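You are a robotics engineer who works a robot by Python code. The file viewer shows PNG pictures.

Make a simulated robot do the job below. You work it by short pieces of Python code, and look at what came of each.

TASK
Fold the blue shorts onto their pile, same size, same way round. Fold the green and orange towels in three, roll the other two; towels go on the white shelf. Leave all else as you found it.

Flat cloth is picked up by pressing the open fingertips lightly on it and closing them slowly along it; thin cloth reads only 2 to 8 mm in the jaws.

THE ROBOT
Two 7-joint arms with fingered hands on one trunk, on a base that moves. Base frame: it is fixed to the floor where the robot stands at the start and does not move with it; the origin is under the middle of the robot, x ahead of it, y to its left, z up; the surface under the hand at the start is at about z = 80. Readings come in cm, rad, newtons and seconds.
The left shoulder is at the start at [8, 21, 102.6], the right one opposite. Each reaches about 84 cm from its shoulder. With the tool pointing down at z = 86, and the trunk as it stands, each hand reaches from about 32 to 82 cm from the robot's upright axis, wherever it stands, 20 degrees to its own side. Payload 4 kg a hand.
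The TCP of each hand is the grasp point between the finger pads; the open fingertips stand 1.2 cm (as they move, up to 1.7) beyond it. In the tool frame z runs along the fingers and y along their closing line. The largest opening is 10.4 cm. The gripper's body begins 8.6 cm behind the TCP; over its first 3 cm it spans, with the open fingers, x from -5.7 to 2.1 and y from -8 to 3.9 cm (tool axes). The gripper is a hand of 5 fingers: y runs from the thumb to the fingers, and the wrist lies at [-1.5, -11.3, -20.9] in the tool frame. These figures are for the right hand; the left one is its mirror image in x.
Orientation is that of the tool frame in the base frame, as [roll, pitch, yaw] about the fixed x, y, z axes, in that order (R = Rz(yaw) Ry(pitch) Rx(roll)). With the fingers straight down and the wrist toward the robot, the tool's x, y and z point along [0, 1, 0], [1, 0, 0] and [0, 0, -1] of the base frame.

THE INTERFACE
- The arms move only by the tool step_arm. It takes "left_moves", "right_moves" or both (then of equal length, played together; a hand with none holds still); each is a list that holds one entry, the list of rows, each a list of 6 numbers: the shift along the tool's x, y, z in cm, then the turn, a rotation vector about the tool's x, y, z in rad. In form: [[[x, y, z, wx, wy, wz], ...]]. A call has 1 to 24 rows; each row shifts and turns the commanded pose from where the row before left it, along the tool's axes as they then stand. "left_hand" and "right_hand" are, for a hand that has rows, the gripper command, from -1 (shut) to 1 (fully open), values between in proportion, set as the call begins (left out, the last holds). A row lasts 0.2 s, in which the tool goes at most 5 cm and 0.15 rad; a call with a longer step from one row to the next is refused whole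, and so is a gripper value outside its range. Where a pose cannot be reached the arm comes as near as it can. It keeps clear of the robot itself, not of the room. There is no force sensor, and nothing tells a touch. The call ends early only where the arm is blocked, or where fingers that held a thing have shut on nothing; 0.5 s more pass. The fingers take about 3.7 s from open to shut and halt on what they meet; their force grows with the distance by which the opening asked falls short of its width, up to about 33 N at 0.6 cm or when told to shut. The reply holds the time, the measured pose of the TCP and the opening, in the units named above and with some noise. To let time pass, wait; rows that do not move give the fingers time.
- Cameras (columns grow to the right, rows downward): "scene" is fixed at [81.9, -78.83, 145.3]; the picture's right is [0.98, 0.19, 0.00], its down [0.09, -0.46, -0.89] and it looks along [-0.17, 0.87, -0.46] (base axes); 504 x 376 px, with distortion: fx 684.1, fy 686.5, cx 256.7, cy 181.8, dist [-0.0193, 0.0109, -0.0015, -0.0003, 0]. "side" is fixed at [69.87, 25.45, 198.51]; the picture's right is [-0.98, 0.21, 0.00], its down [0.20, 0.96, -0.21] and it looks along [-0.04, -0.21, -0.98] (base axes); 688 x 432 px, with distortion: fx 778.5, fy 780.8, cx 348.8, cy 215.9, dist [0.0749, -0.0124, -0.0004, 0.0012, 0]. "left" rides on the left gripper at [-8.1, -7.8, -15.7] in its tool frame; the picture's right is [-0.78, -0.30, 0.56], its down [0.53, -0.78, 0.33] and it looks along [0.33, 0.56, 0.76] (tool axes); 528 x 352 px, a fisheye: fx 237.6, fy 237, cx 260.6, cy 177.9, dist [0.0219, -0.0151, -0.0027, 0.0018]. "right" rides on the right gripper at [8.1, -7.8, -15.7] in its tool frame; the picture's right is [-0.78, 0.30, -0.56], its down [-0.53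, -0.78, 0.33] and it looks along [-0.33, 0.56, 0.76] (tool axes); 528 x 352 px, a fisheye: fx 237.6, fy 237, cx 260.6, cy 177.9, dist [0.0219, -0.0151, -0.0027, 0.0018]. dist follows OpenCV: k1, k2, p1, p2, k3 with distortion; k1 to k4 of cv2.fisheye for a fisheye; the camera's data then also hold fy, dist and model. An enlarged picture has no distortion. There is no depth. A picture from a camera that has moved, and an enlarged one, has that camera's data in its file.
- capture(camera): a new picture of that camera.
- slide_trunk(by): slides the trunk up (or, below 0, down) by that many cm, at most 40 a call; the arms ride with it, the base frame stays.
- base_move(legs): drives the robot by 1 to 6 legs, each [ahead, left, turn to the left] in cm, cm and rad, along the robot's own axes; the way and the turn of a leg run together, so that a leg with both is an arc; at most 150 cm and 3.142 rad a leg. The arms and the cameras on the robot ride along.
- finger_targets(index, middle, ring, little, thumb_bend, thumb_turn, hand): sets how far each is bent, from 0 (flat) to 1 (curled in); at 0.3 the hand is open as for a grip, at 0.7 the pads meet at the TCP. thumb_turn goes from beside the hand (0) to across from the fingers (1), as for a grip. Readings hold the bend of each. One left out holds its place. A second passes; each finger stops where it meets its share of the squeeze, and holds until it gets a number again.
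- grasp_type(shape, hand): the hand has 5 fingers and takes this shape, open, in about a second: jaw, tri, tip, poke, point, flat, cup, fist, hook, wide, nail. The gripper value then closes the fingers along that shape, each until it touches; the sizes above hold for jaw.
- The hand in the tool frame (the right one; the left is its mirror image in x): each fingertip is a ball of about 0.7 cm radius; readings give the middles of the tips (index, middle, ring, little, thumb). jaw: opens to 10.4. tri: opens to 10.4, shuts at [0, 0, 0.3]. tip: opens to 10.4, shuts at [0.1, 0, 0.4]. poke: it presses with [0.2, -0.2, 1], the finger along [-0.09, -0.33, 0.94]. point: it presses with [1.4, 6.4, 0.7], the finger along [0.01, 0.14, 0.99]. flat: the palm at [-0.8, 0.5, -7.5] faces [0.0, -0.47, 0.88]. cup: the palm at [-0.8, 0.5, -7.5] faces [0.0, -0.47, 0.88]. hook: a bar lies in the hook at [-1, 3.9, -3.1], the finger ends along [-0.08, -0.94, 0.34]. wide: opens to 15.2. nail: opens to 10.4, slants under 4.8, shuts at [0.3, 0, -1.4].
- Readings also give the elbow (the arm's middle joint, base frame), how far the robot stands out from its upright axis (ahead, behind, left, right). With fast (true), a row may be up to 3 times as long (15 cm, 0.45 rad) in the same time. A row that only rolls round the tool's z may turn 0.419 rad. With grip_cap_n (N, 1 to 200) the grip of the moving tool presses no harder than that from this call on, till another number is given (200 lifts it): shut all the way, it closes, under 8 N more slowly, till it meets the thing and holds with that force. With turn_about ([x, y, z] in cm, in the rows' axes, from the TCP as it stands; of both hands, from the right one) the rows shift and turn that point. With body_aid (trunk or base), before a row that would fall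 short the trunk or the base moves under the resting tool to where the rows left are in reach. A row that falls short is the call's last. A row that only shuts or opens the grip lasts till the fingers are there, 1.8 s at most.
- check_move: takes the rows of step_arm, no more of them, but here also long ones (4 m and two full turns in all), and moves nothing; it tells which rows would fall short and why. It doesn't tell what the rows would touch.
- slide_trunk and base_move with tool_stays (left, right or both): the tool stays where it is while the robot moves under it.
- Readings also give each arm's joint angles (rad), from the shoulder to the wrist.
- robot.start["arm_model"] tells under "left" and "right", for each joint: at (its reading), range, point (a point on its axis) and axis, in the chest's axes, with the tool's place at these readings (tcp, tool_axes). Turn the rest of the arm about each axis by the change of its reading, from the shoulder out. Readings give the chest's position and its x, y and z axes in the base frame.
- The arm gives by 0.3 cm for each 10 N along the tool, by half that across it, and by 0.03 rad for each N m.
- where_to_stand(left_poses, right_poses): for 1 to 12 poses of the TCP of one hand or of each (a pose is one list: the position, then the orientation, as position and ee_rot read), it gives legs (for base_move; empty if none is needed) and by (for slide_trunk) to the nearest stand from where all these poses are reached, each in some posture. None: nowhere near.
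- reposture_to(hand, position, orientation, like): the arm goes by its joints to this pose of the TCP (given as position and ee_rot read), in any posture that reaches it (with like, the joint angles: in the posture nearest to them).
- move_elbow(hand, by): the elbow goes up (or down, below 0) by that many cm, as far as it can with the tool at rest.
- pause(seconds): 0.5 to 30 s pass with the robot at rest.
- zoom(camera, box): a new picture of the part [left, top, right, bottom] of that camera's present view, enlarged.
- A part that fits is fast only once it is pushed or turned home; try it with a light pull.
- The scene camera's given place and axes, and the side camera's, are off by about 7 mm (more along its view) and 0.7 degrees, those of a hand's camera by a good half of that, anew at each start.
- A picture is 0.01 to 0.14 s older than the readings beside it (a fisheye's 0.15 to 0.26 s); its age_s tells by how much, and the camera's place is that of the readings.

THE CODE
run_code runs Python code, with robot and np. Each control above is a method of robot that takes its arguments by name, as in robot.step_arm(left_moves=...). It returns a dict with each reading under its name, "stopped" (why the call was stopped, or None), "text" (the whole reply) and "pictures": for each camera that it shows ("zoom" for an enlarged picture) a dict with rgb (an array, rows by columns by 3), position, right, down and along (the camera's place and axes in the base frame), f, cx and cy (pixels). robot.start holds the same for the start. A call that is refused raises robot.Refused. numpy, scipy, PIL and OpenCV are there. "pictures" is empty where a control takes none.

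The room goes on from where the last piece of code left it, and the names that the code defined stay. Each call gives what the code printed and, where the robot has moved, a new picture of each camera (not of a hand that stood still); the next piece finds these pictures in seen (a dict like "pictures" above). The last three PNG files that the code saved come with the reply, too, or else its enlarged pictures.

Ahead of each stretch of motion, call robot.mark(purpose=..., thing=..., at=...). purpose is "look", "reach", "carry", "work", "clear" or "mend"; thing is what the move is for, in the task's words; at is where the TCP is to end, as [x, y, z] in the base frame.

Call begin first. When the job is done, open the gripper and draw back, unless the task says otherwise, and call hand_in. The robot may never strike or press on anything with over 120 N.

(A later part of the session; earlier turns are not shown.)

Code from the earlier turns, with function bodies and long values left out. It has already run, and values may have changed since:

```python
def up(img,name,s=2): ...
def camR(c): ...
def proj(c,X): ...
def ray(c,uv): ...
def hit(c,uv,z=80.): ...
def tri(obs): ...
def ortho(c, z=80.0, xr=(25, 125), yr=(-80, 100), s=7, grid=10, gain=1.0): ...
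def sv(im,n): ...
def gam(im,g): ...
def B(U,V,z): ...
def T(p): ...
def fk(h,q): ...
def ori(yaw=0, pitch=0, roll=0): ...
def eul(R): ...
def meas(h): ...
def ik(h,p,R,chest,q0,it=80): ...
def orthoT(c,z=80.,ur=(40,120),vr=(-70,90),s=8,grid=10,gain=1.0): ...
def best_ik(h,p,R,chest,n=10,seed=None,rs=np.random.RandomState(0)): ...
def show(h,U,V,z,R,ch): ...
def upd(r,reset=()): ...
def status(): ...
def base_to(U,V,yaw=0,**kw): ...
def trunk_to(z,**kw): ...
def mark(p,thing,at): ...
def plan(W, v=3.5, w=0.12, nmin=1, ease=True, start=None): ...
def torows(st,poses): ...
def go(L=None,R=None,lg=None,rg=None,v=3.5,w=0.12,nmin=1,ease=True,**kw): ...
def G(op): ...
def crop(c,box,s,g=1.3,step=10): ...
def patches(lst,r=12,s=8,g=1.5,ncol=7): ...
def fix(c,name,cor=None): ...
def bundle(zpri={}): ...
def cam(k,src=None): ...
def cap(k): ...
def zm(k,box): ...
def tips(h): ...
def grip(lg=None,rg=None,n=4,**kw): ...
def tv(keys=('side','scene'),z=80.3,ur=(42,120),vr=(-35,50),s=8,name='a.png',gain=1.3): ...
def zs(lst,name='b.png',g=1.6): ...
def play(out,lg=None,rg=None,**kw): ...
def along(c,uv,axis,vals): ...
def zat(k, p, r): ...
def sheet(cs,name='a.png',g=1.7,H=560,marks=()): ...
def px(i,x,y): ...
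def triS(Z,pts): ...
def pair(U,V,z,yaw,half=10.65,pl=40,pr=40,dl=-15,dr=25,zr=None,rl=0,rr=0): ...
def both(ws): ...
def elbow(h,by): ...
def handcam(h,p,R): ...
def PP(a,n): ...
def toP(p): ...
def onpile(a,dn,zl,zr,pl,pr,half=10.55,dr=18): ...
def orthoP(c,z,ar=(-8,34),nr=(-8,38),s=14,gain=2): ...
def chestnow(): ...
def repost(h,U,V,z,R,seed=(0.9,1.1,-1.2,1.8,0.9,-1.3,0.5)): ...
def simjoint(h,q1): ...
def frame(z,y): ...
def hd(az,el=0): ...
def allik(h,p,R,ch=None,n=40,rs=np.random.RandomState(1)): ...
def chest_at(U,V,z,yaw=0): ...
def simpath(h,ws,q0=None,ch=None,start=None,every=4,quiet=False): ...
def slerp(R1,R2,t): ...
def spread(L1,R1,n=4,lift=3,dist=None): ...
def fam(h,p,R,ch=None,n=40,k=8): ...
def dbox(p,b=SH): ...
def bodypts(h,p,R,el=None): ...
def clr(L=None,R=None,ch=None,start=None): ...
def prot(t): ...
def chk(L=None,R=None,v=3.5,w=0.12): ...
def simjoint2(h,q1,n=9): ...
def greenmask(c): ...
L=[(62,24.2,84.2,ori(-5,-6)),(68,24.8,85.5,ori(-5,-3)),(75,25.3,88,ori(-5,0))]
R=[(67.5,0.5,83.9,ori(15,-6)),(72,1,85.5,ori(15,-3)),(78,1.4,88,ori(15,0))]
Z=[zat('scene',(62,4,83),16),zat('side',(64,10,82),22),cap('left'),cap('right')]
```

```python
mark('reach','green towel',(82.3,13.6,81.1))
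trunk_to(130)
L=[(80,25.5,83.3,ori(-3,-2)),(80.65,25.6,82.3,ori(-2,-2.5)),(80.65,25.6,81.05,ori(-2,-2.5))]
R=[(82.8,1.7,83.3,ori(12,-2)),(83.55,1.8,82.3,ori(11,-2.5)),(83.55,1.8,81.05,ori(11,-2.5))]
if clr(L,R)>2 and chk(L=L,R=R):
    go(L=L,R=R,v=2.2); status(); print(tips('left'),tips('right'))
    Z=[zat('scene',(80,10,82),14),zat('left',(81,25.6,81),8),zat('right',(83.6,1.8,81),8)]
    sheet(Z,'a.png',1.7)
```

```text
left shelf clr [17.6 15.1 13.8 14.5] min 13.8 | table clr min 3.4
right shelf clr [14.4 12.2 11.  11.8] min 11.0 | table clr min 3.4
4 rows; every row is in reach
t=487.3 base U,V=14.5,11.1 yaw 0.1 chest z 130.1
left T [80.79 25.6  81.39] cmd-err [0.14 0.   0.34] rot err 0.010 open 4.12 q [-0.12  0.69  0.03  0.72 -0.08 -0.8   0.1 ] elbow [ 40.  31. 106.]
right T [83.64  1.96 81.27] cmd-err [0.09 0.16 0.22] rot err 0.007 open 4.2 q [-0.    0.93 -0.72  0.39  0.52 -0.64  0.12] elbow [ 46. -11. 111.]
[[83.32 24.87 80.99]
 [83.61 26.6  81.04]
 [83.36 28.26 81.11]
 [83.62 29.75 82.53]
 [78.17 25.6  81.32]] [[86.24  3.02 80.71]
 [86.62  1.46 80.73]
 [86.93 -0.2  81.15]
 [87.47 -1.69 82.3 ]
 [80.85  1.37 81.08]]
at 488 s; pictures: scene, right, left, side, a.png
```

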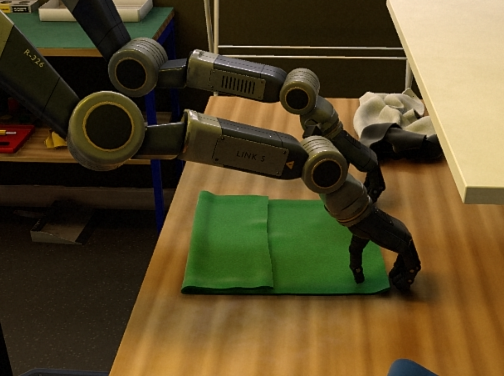

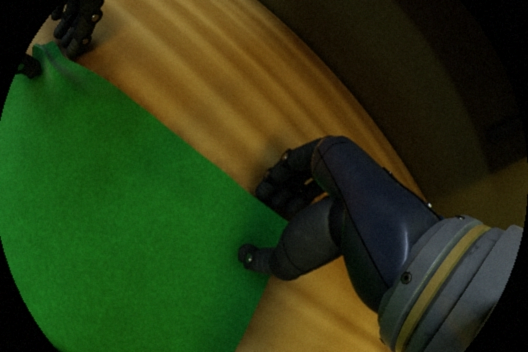

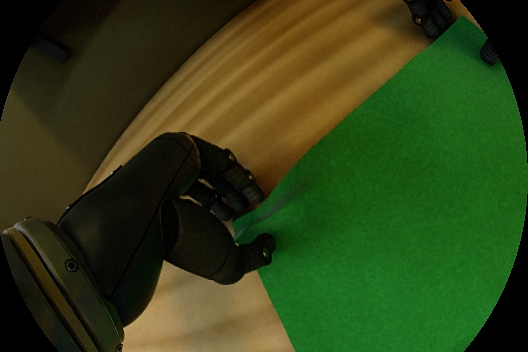

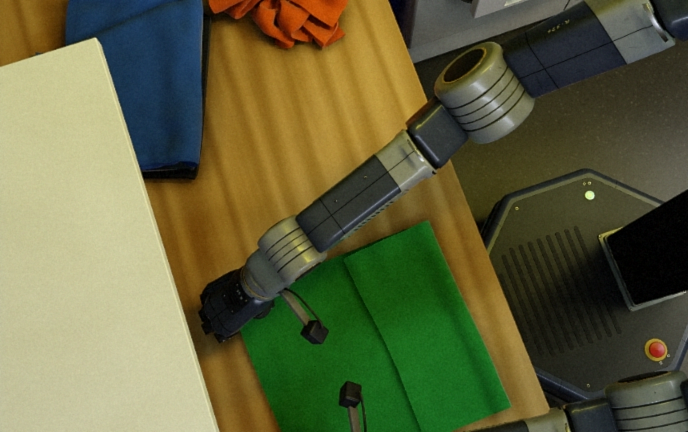

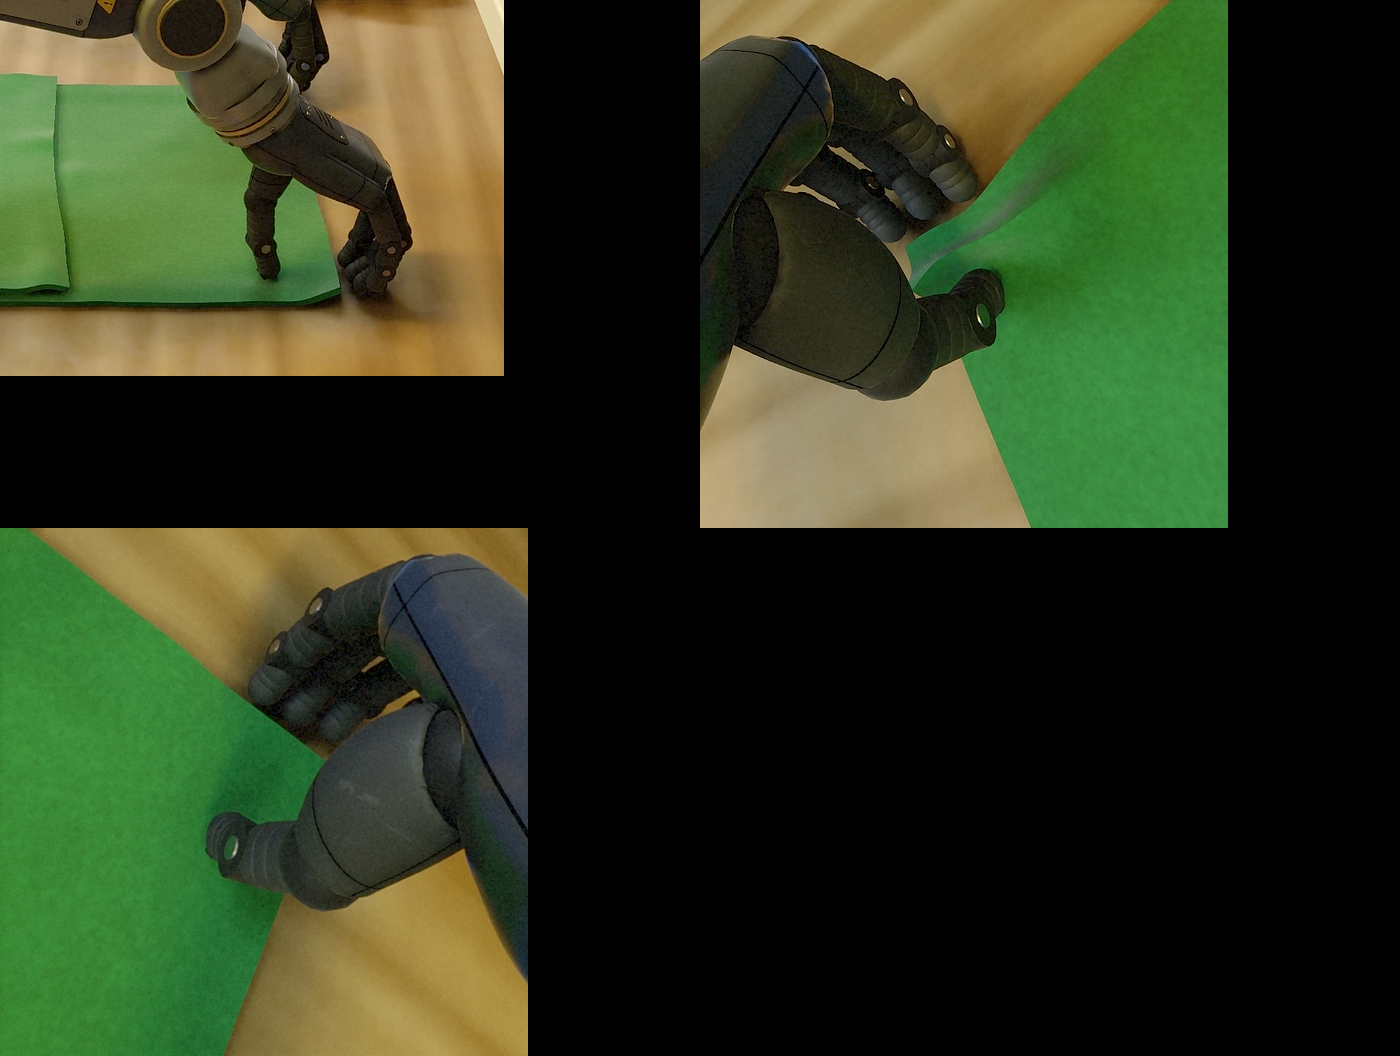

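```python
grip(lg=-1,rg=-1,n=3,grip_cap_n=20); status(); print(tips('left')[[0,1,4]],tips('right')[[0,1,4]])
path=[(-2.3,84.6,0),(-7,88.3,5),(-14,89.5,12),(-21,88,19),(-24.5,86,24)]
L=[(80.65+d*.995,25.6+d*.065,z,ori(-4,p)) for d,z,p in path]
R=[(83.55+d*.995,1.8+d*.065,z,ori(14,p)) for d,z,p in path]
if clr(L,R)>2 and chk(L=L,R=R):
    mark('work','green towel',(56,12,84))
    go(L=L,R=R,v=2.4); status()
    Z=[zat('scene',(60,4,83),13),zat('side',(60,10,82),20),cap('left'),cap('right')]
    sheet(Z,'a.png',1.7)
    tv(('side','scene'),z=81.3,ur=(44,74),vr=(-6,32),s=17,name='b.png')
```

```text
t=490.3 base U,V=14.5,11.1 yaw 0.1 chest z 130.0
left T [80.84 25.6  81.37] cmd-err [ 0.19 -0.    0.32] rot err 0.011 open 0.87 q [-0.12  0.69  0.03  0.72 -0.08 -0.8   0.1 ] elbow [ 40.  31. 106.]
right T [83.62  1.99 81.28] cmd-err [0.07 0.19 0.23] rot err 0.005 open 0.0 q [-0.    0.92 -0.73  0.4   0.5  -0.64  0.15] elbow [ 46. -11. 111.]
[[82.03 24.86 80.97]
 [81.84 26.62 81.13]
 [80.45 25.28 81.34]] [[83.62  2.58 81.04]
 [83.78  0.79 80.9 ]
 [82.15  1.63 81.01]]
left shelf clr [14.8 16.  17.4 18.9 21.  23.6 26.8 30.4 33.4 35. ] min 14.8 | table clr min 4.8
right shelf clr [11.9 12.8 15.2 16.5 18.7 20.9 24.  27.4 30.5 32.2] min 11.9 | table clr min 4.8
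10 rows; every row is in reach
t=493.8 base U,V=14.5,11.1 yaw 0.1 chest z 130.1
left T [56.28 23.98 85.93] cmd-err [ 0.01 -0.03 -0.07] rot err 0.006 open 0.45 q [-0.1  -0.43 -0.18  1.82 -0.57 -0.39  0.57] elbow [  9.  34. 104.]
right T [59.12  0.36 85.95] cmd-err [-0.05  0.16 -0.05] rot err 0.007 open 0.0 q [ 0.56 -0.39 -0.49  1.77  0.48 -0.46 -0.77] elbow [ 11.  -3. 103.]
at 494 s; pictures: scene, right, left, side, a.png, b.png
```

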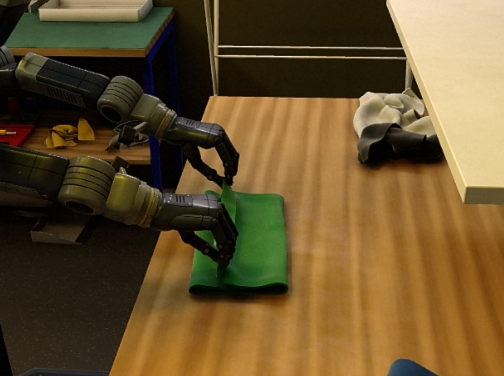

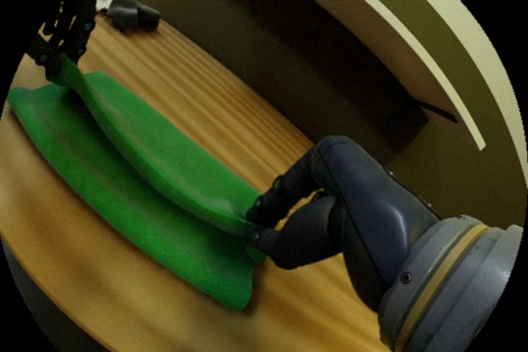

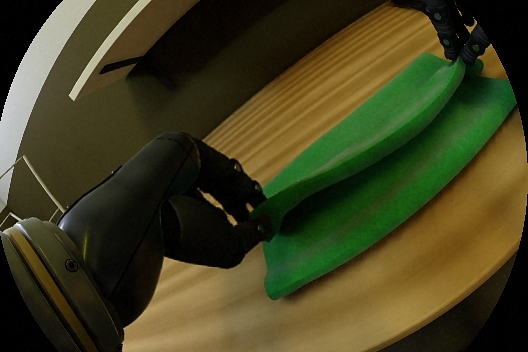

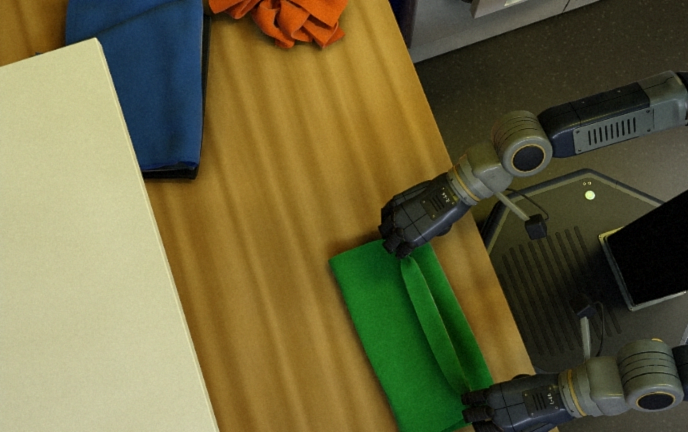

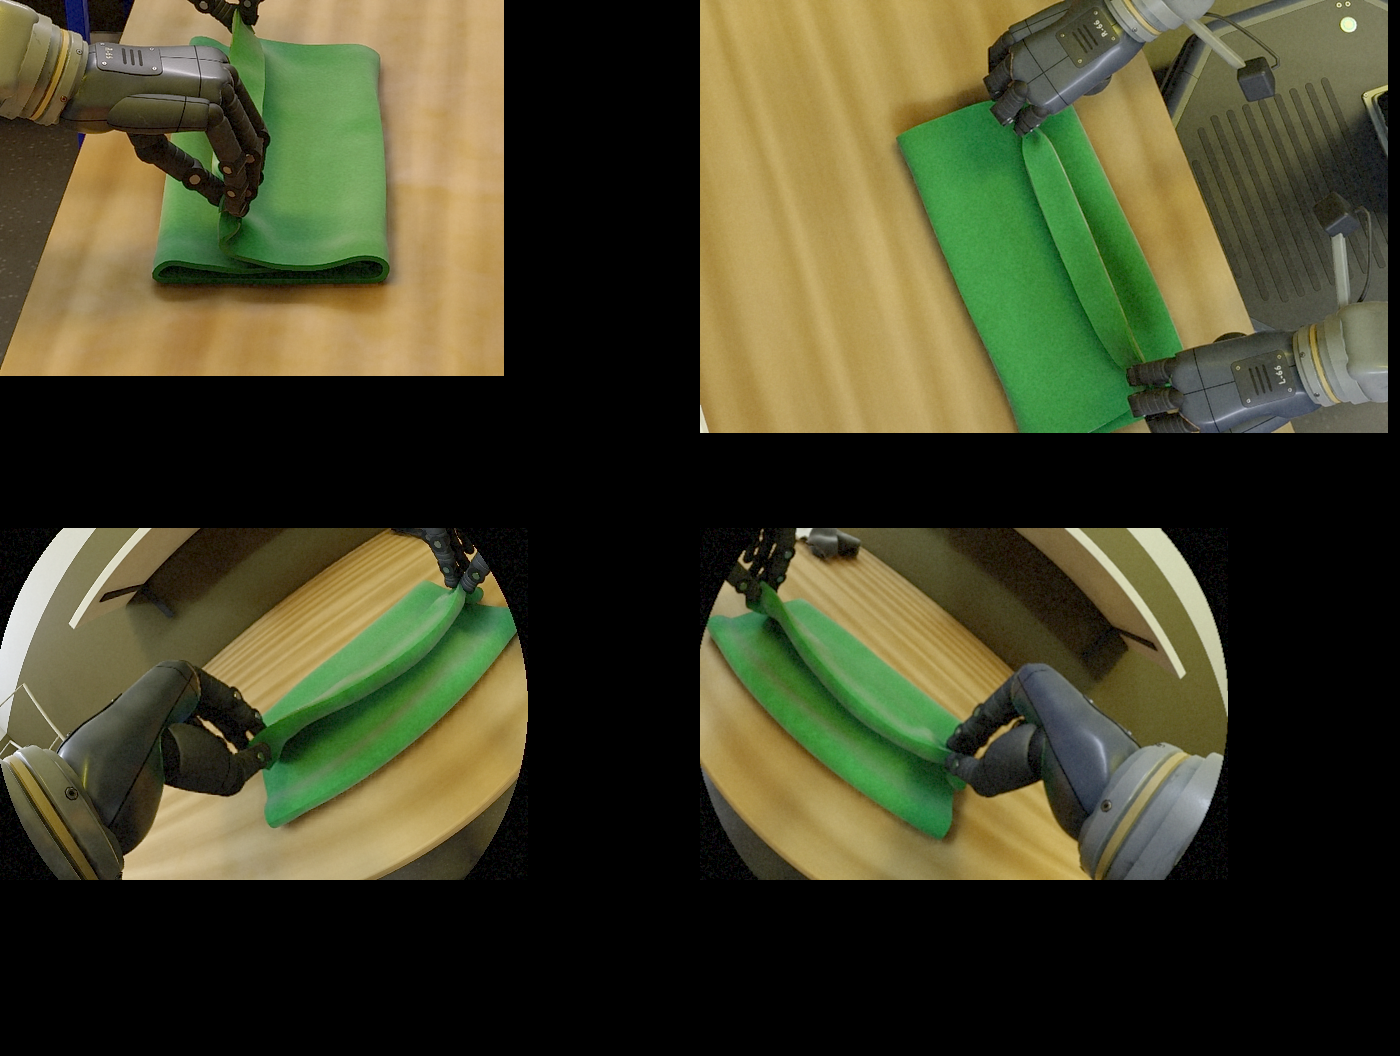

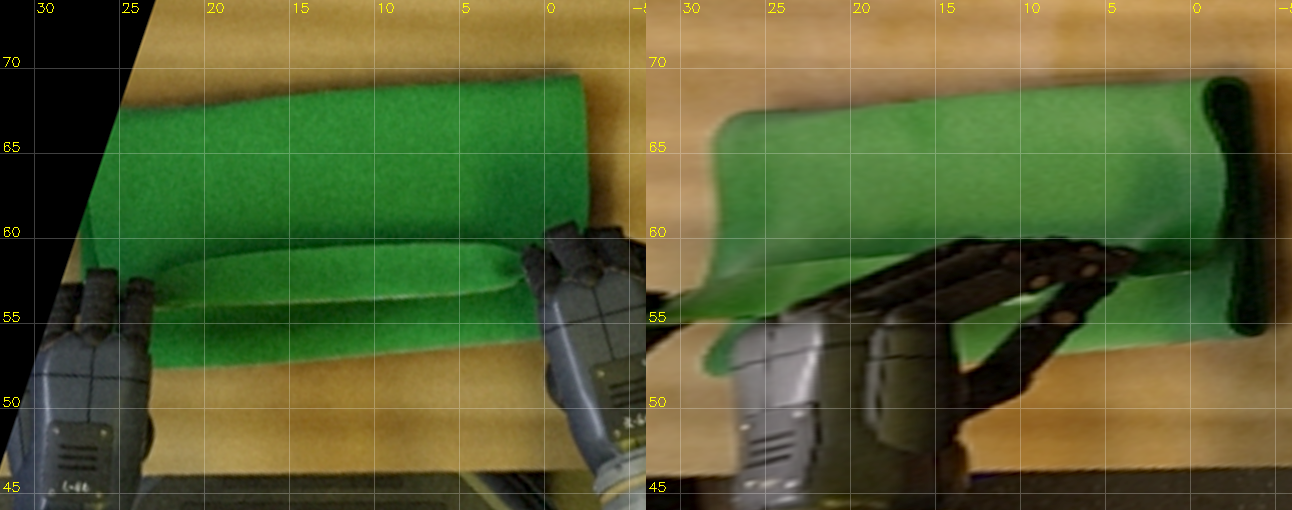

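```python
go(L=[(55.3,23.9,84.3,ori(-4,16))],R=[(58.0,0.1,84.0,ori(14,16))],v=1.5)
mark('clear','green towel',(52,12,85))
grip(lg=G(3.6),rg=G(3.6),n=4)
L=[(52.3,23.7,84.1,ori(-4,6)),(49.8,23.6,84.3,ori(-5,3)),(50.5,23.3,87.5,ori(-7,2))]
R=[(55,-0.1,83.8,ori(14,6)),(52.5,-0.2,84,ori(13,3)),(53.2,0.3,87.5,ori(13,2))]
if chk(L=L,R=R): go(L=L,R=R,v=2.2)
status()
Z=[zat('scene',(60,4,83),13),zat('side',(60,10,82),20),cap('left'),cap('right')]
sheet(Z,'a.png',1.7)
tv(('side','scene'),z=81.6,ur=(44,74),vr=(-6,32),s=17,name='b.png')
```

```text
5 rows; every row is in reach
t=498.7 base U,V=14.5,11.1 yaw 0.1 chest z 130.0
left T [50.47 23.29 87.41] cmd-err [-0.03 -0.01 -0.09] rot err 0.008 open 3.58 q [-0.25 -0.37 -0.1   2.04 -0.21 -1.01  0.27] elbow [ 10.  36. 103.]
right T [53.12  0.44 87.44] cmd-err [-0.08  0.14 -0.06] rot err 0.007 open 3.58 q [ 0.63 -0.38 -0.68  1.98 -0.06 -1.01 -0.27] elbow [ 12.  -3. 103.]
at 499 s; pictures: scene, right, left, side, a.png, b.png
```

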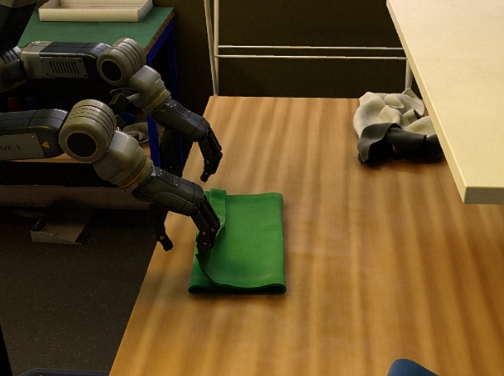

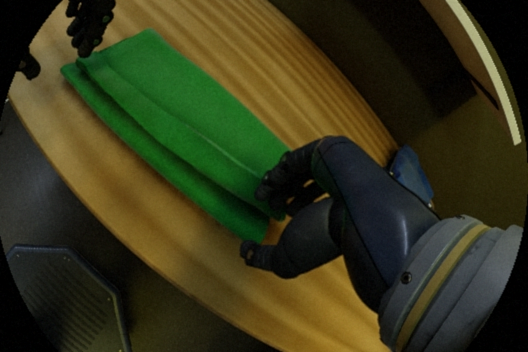

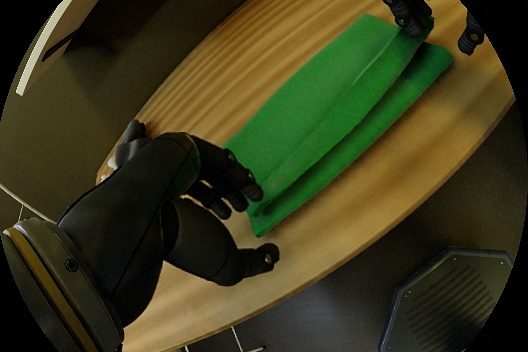

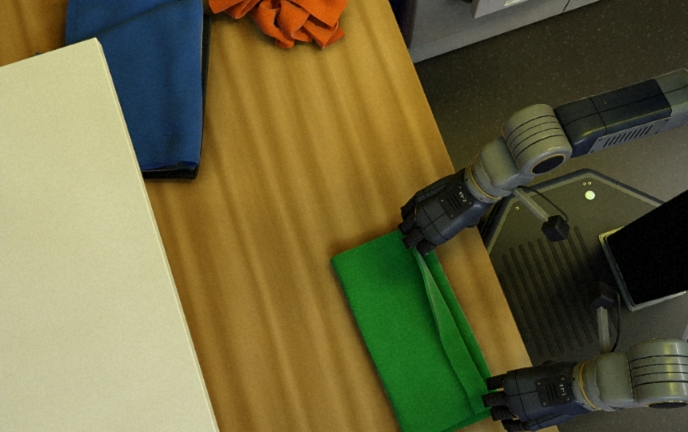

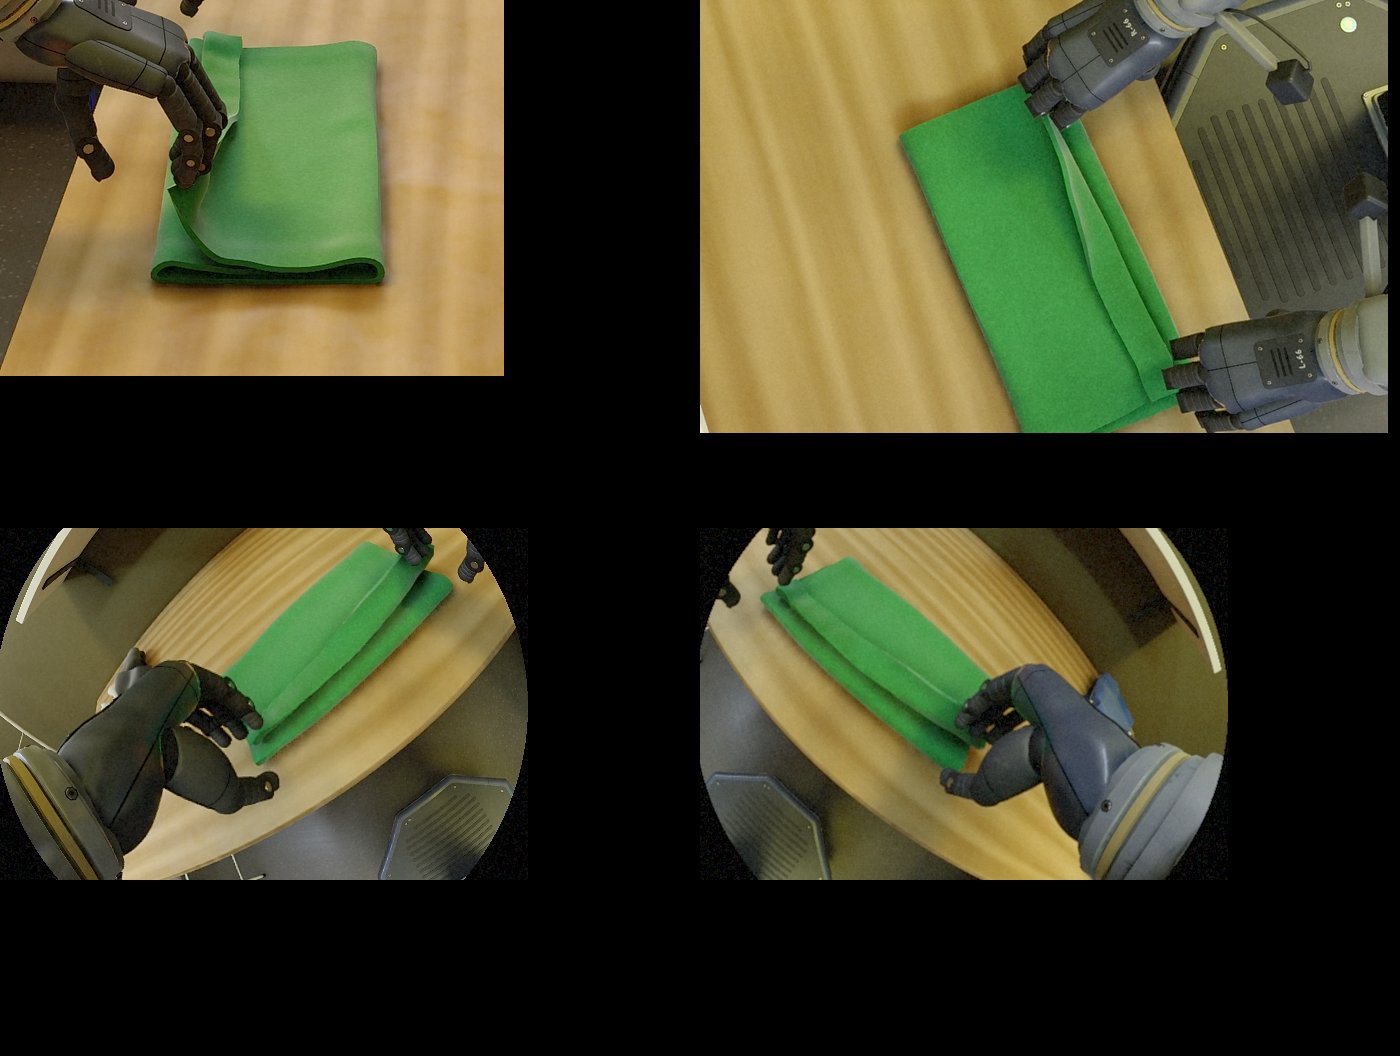

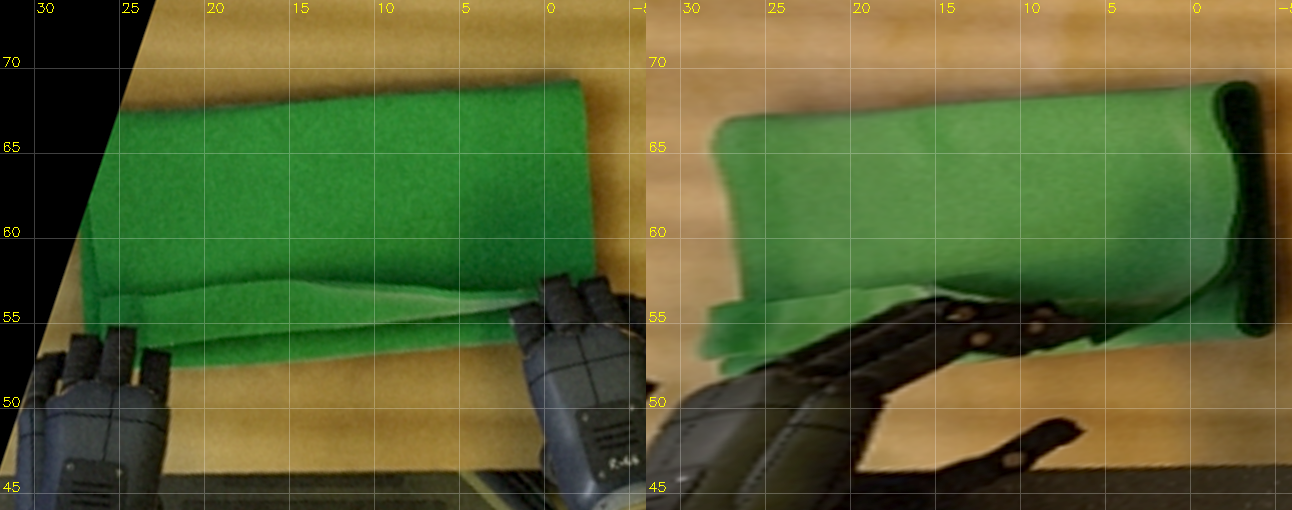

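```python
L=[(53,23,89.5,ori(-9,2)),(59,22.5,88,ori(-12,2)),(60,22.3,84.5,ori(-12,2)),(60,22.3,82.15,ori(-12,2))]
R=[(55.5,0.8,90,ori(14,2)),(61.3,1.4,88.5,ori(17,2)),(62,1.6,84.5,ori(18,2)),(62,1.6,82.15,ori(18,2))]
mark('carry','green towel',(52,12,82.2))
if chk(L=L,R=R): go(L=L,R=R,lg=G(0.3),rg=G(0.3),v=2.2)
status(); print(tips('left')[[0,1,4]],tips('right')[[0,1,4]])
Z=[zat('scene',(60,4,83),13),zat('side',(60,10,82),20),cap('left'),cap('right')]
sheet(Z,'a.png',1.7)
```

```text
7 rows; every row is in reach
t=501.0 base U,V=14.5,11.1 yaw 0.1 chest z 130.1
left T [60.02 22.26 82.26] cmd-err [ 0.02 -0.04  0.11] rot err 0.006 open 0.25 q [-0.22 -0.05 -0.03  1.64 -0.04 -0.91  0.06] elbow [ 19.  34. 100.]
right T [62.    1.78 82.18] cmd-err [0.   0.18 0.03] rot err 0.007 open 0.36 q [ 0.61  0.03 -0.84  1.57  0.09 -0.91 -0.1 ] elbow [ 22. -10. 100.]
[[60.72 21.55 81.93]
 [61.04 23.24 81.95]
 [59.2  22.39 81.9 ]] [[62.6   2.61 81.77]
 [63.14  0.93 81.79]
 [61.19  1.51 81.82]]
at 501 s; pictures: scene, right, left, side, a.png
```

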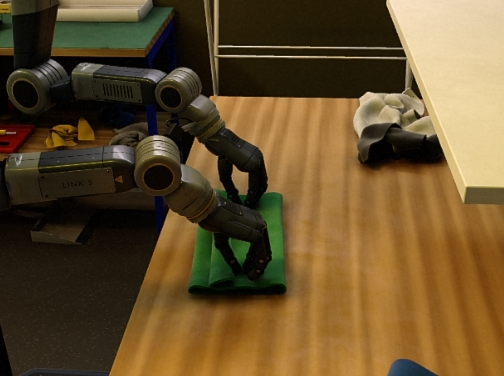

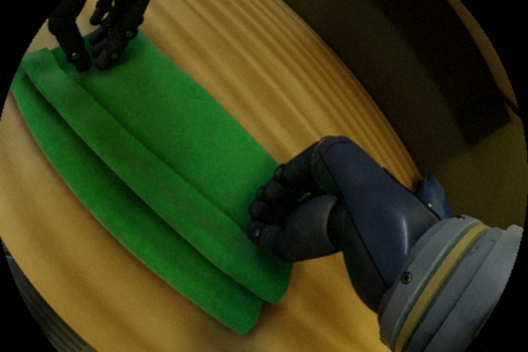

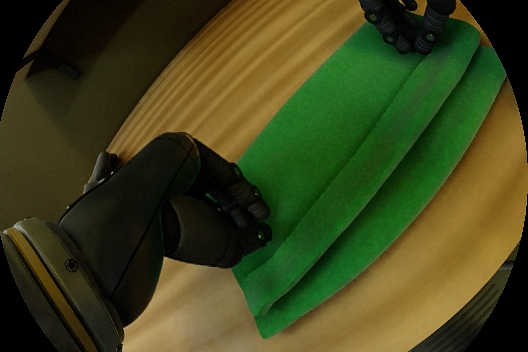

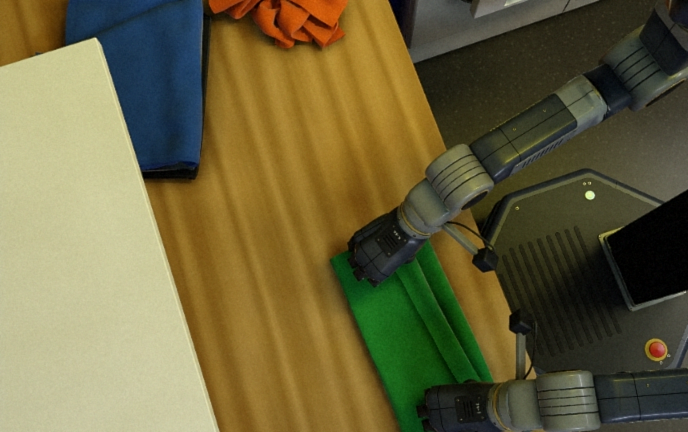

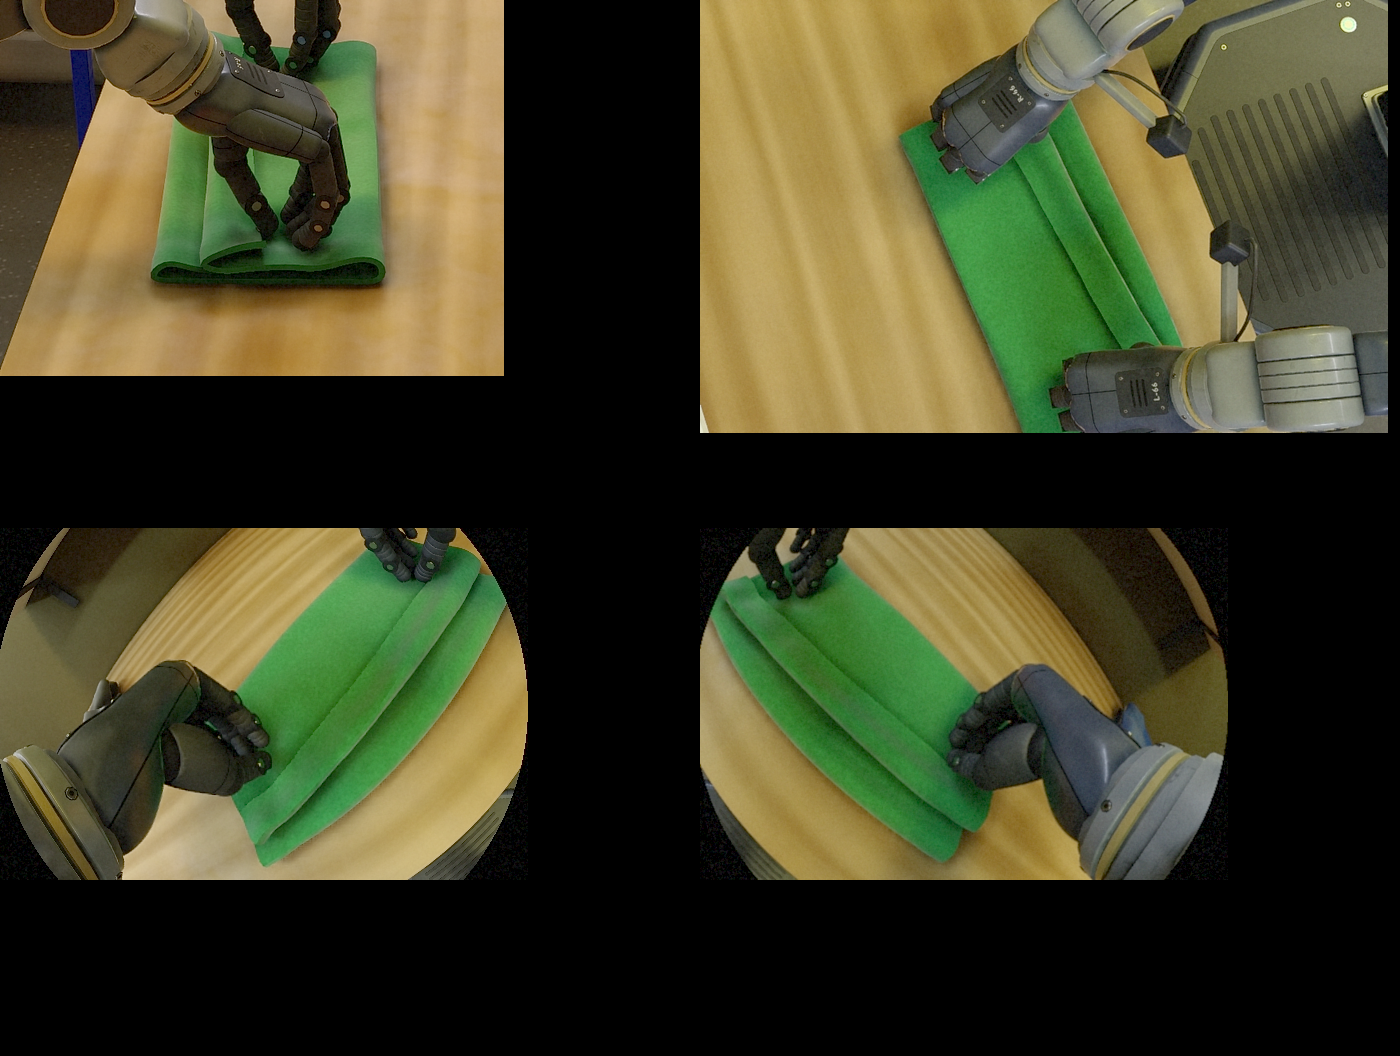

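```python
L=[(59.8,22.3,82.75,ori(-12,4)),(56.5,22.2,82.8,ori(-12,6)),(54.2,22.1,83.2,ori(-12,6))]
R=[(62.6,1.7,82.7,ori(18,4)),(59.5,1.5,82.7,ori(18,6)),(56.8,1.4,83.1,ori(18,6))]
mark('mend','green towel',(55.5,12,83))
go(L=L,R=R,v=1.5); status()
Z=[zat('scene',(60,4,83),13),zat('side',(60,10,82),20),cap('left'),cap('right')]
sheet(Z,'a.png',1.7)
```

```text
t=502.9 base U,V=14.5,11.1 yaw 0.1 chest z 130.0
left T [54.2  22.1  83.15] cmd-err [-0.   -0.   -0.05] rot err 0.006 open 0.25 q [-0.23 -0.29 -0.08  1.83 -0.12 -0.79  0.14] elbow [ 13.  35. 102.]
right T [56.82  1.56 83.07] cmd-err [ 0.02  0.16 -0.03] rot err 0.005 open 0.48 q [ 0.69 -0.29 -0.72  1.76  0.09 -0.83 -0.41] elbow [ 14.  -4. 102.]
at 503 s; pictures: scene, right, left, side, a.png
```

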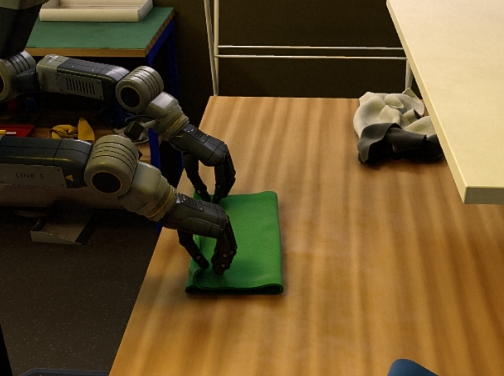

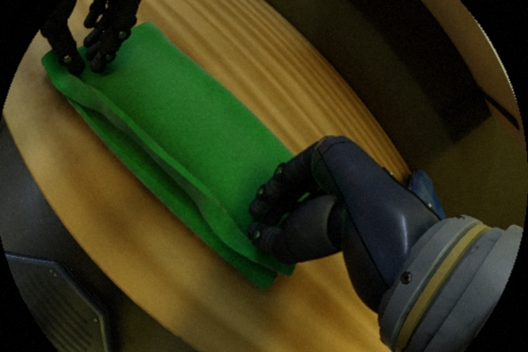

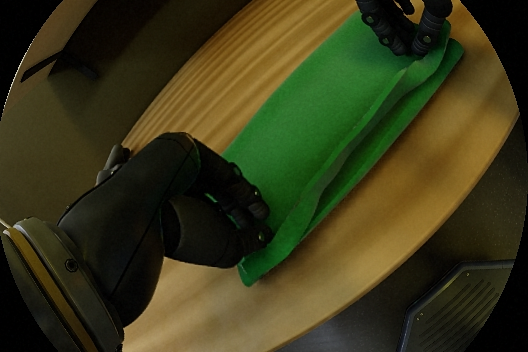

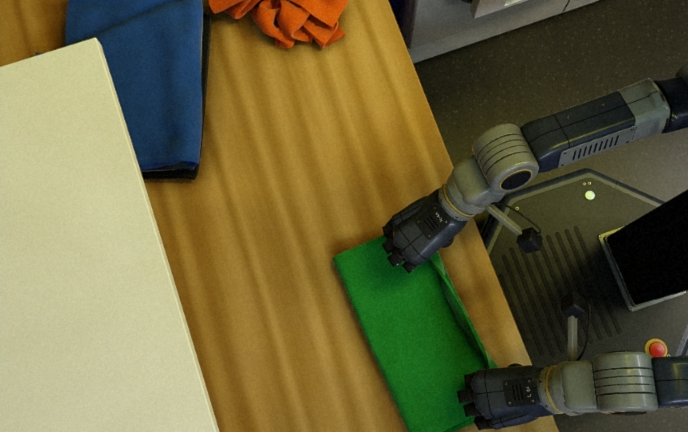

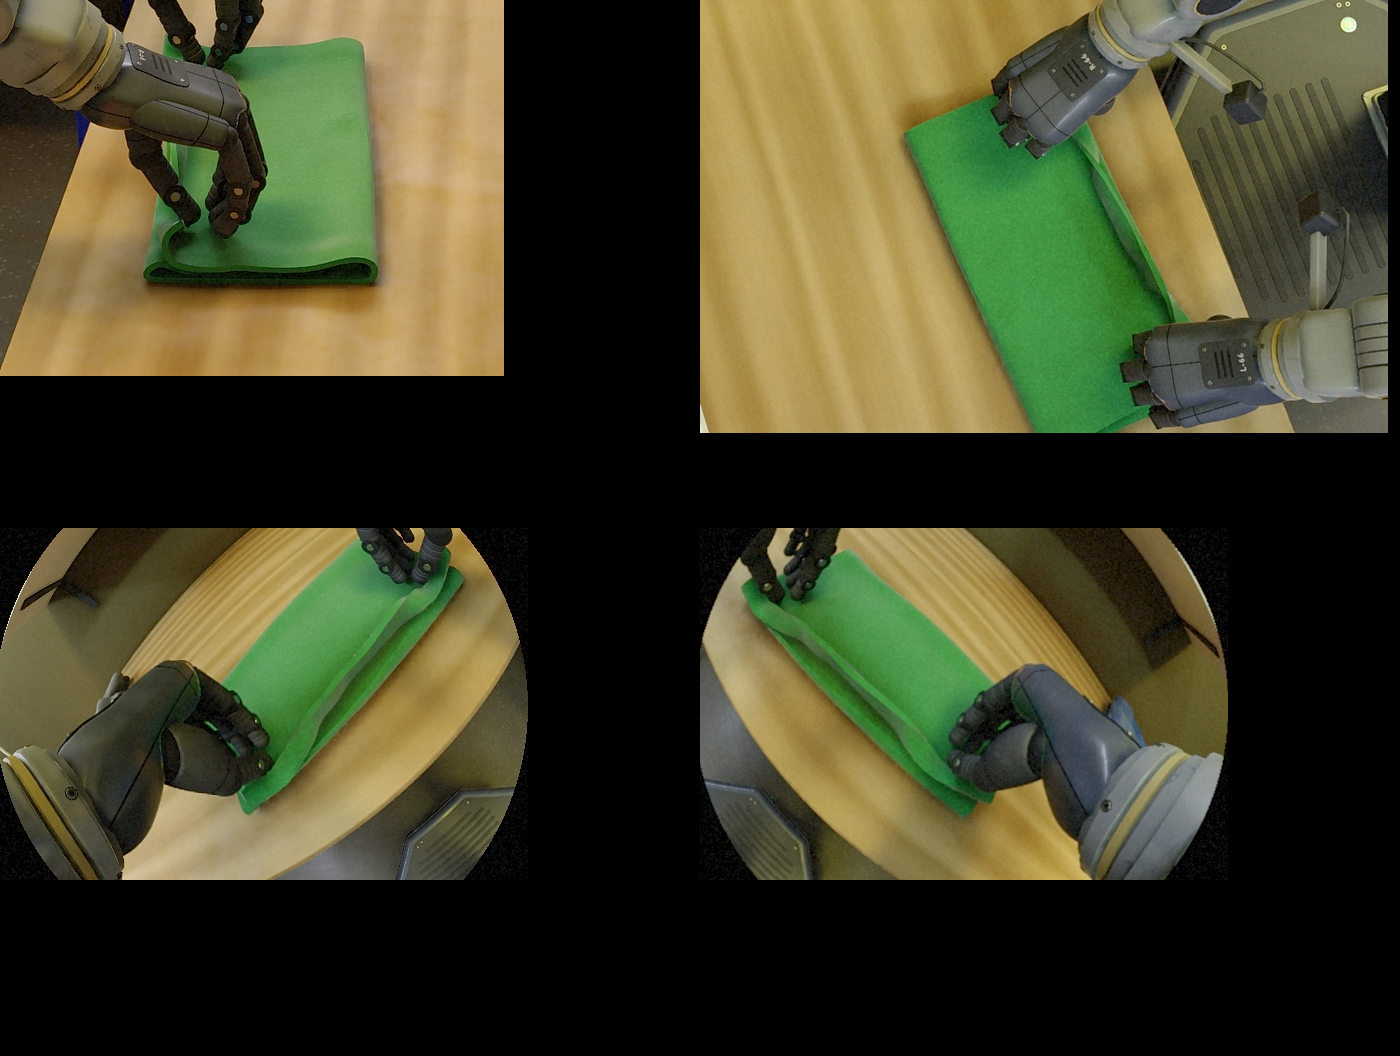

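```python
L=[(52,22,84.2,ori(-12,6)),(49,21.9,84.6,ori(-12,6))]
R=[(54.4,1.3,84.1,ori(18,6)),(51.3,1.2,84.4,ori(18,6))]
go(L=L,R=R,v=1.5); status()
Z=[zat('scene',(58,4,83),13),zat('side',(58,10,82),20),cap('left'),cap('right')]
sheet(Z,'a.png',1.7)
```

```text
t=505.0 base U,V=14.5,11.1 yaw 0.1 chest z 130.0
left T [49.03 21.88 84.55] cmd-err [ 0.03 -0.02 -0.05] rot err 0.005 open 0.25 q [-0.23 -0.47 -0.14  1.97 -0.22 -0.76  0.22] elbow [  8.  37. 104.]
right T [51.28  1.38 84.32] cmd-err [-0.02  0.18 -0.08] rot err 0.005 open 0.48 q [ 0.52 -0.49 -0.51  1.92  0.1  -0.8  -0.5 ] elbow [  9.  -2. 104.]
at 505 s; pictures: scene, right, left, side, a.png
```

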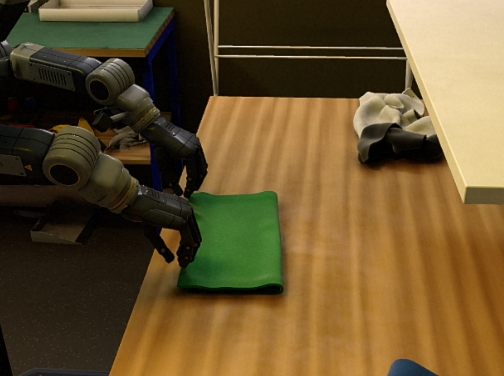

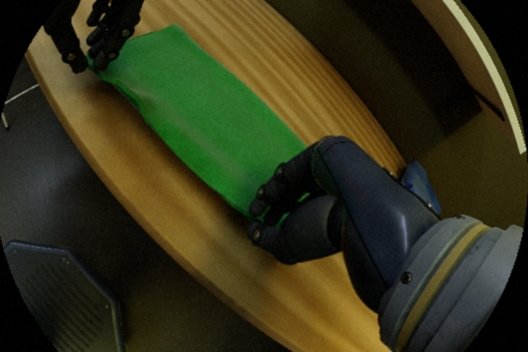

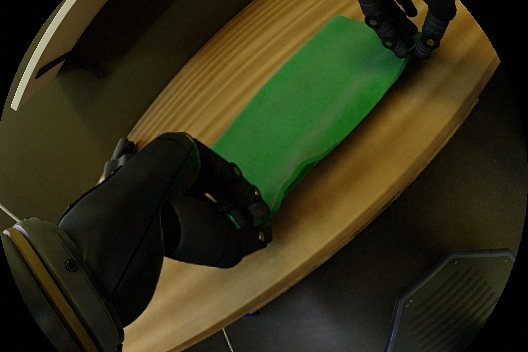

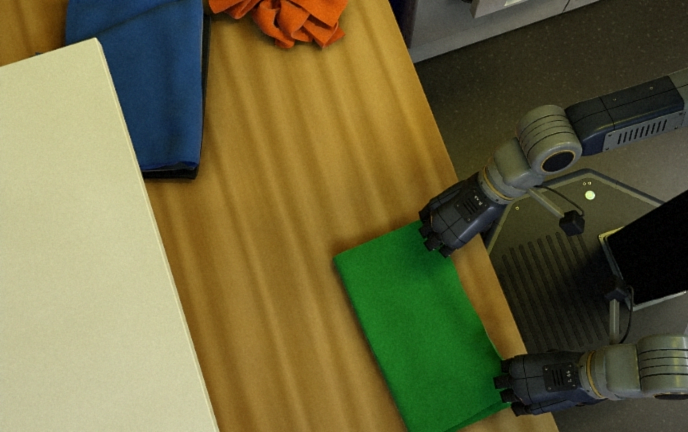

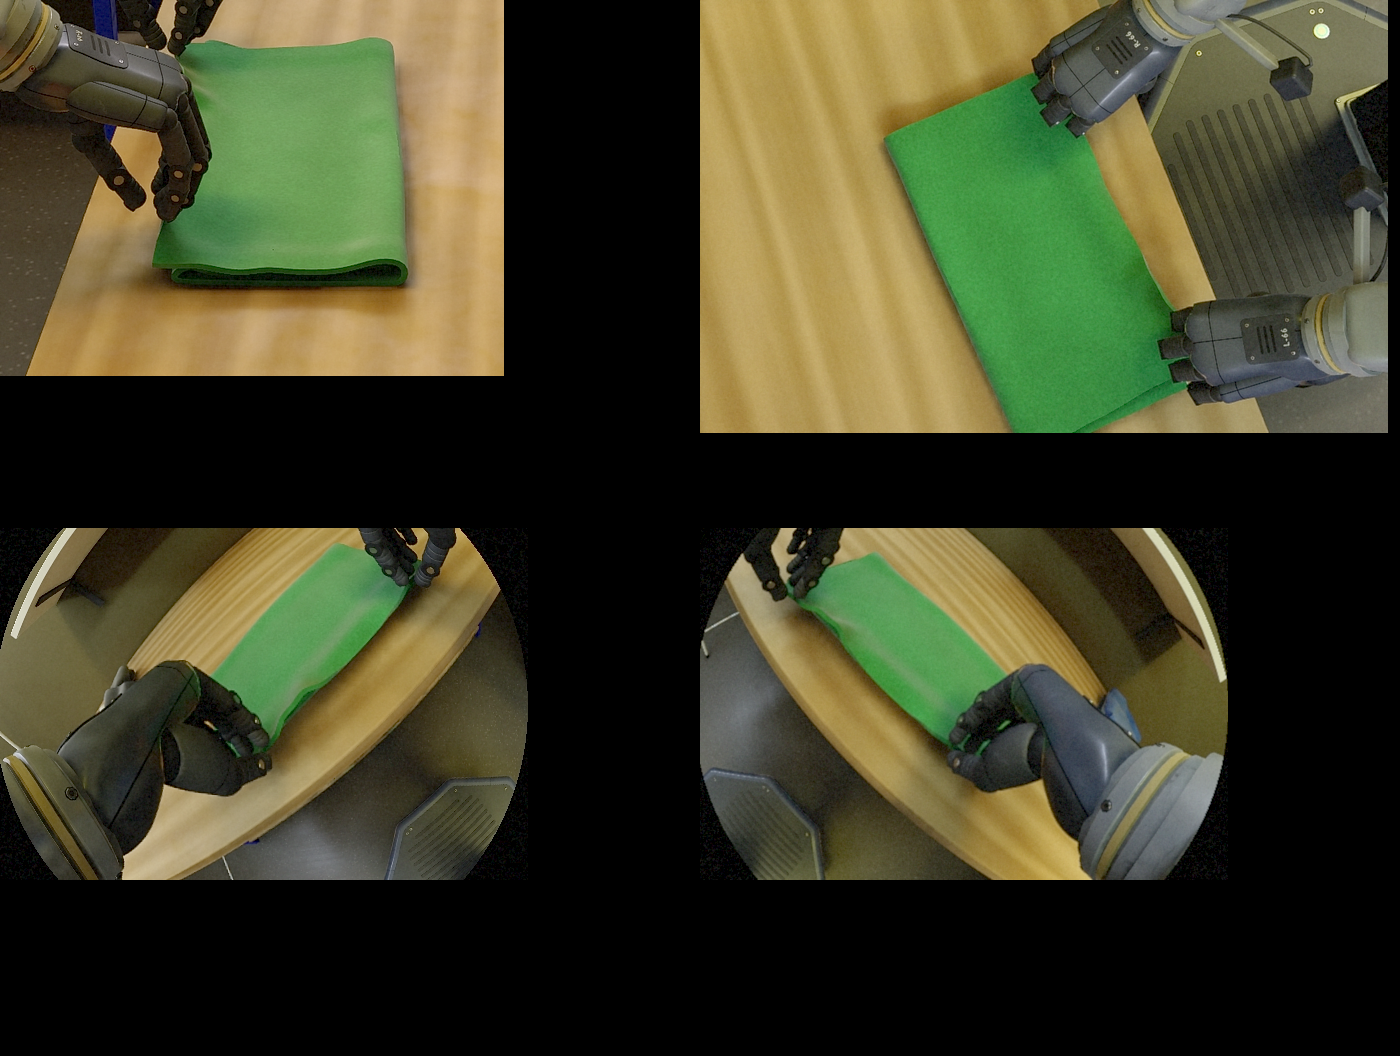

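```python
L=[(49.5,21.9,86.6,ori(-12,5)),(55.5,22.1,86.3,ori(-12,3)),(58,22.3,84.3,ori(-12,2)),(58,22.3,82.1,ori(-12,2))]
R=[(51.8,1.2,86.4,ori(18,5)),(57.5,1.3,86.2,ori(18,3)),(60.3,1.4,84.2,ori(18,2)),(60.3,1.4,81.95,ori(18,2))]
mark('carry','green towel',(51,12,82.1))
go(L=L,R=R,v=2.4); status()
Z=[zat('scene',(58,4,83),13),zat('side',(58,10,82),20),cap('left'),cap('right')]
sheet(Z,'a.png',1.7)
tv(('side','left','scene','right'),z=82,ur=(44,72),vr=(-6,32),s=17,name='b.png')
```

```text
t=507.0 base U,V=14.5,11.1 yaw 0.1 chest z 130.0
left T [58.03 22.26 82.22] cmd-err [ 0.03 -0.04  0.12] rot err 0.004 open 0.25 q [-0.2  -0.12 -0.06  1.7  -0.05 -0.9   0.07] elbow [ 17.  34. 100.]
right T [60.3   1.59 82.08] cmd-err [0.   0.19 0.13] rot err 0.011 open 0.5 q [ 0.56 -0.05 -0.74  1.62  0.08 -0.9  -0.17] elbow [ 20.  -9. 100.]
at 507 s; pictures: scene, right, left, side, a.png, b.png
```

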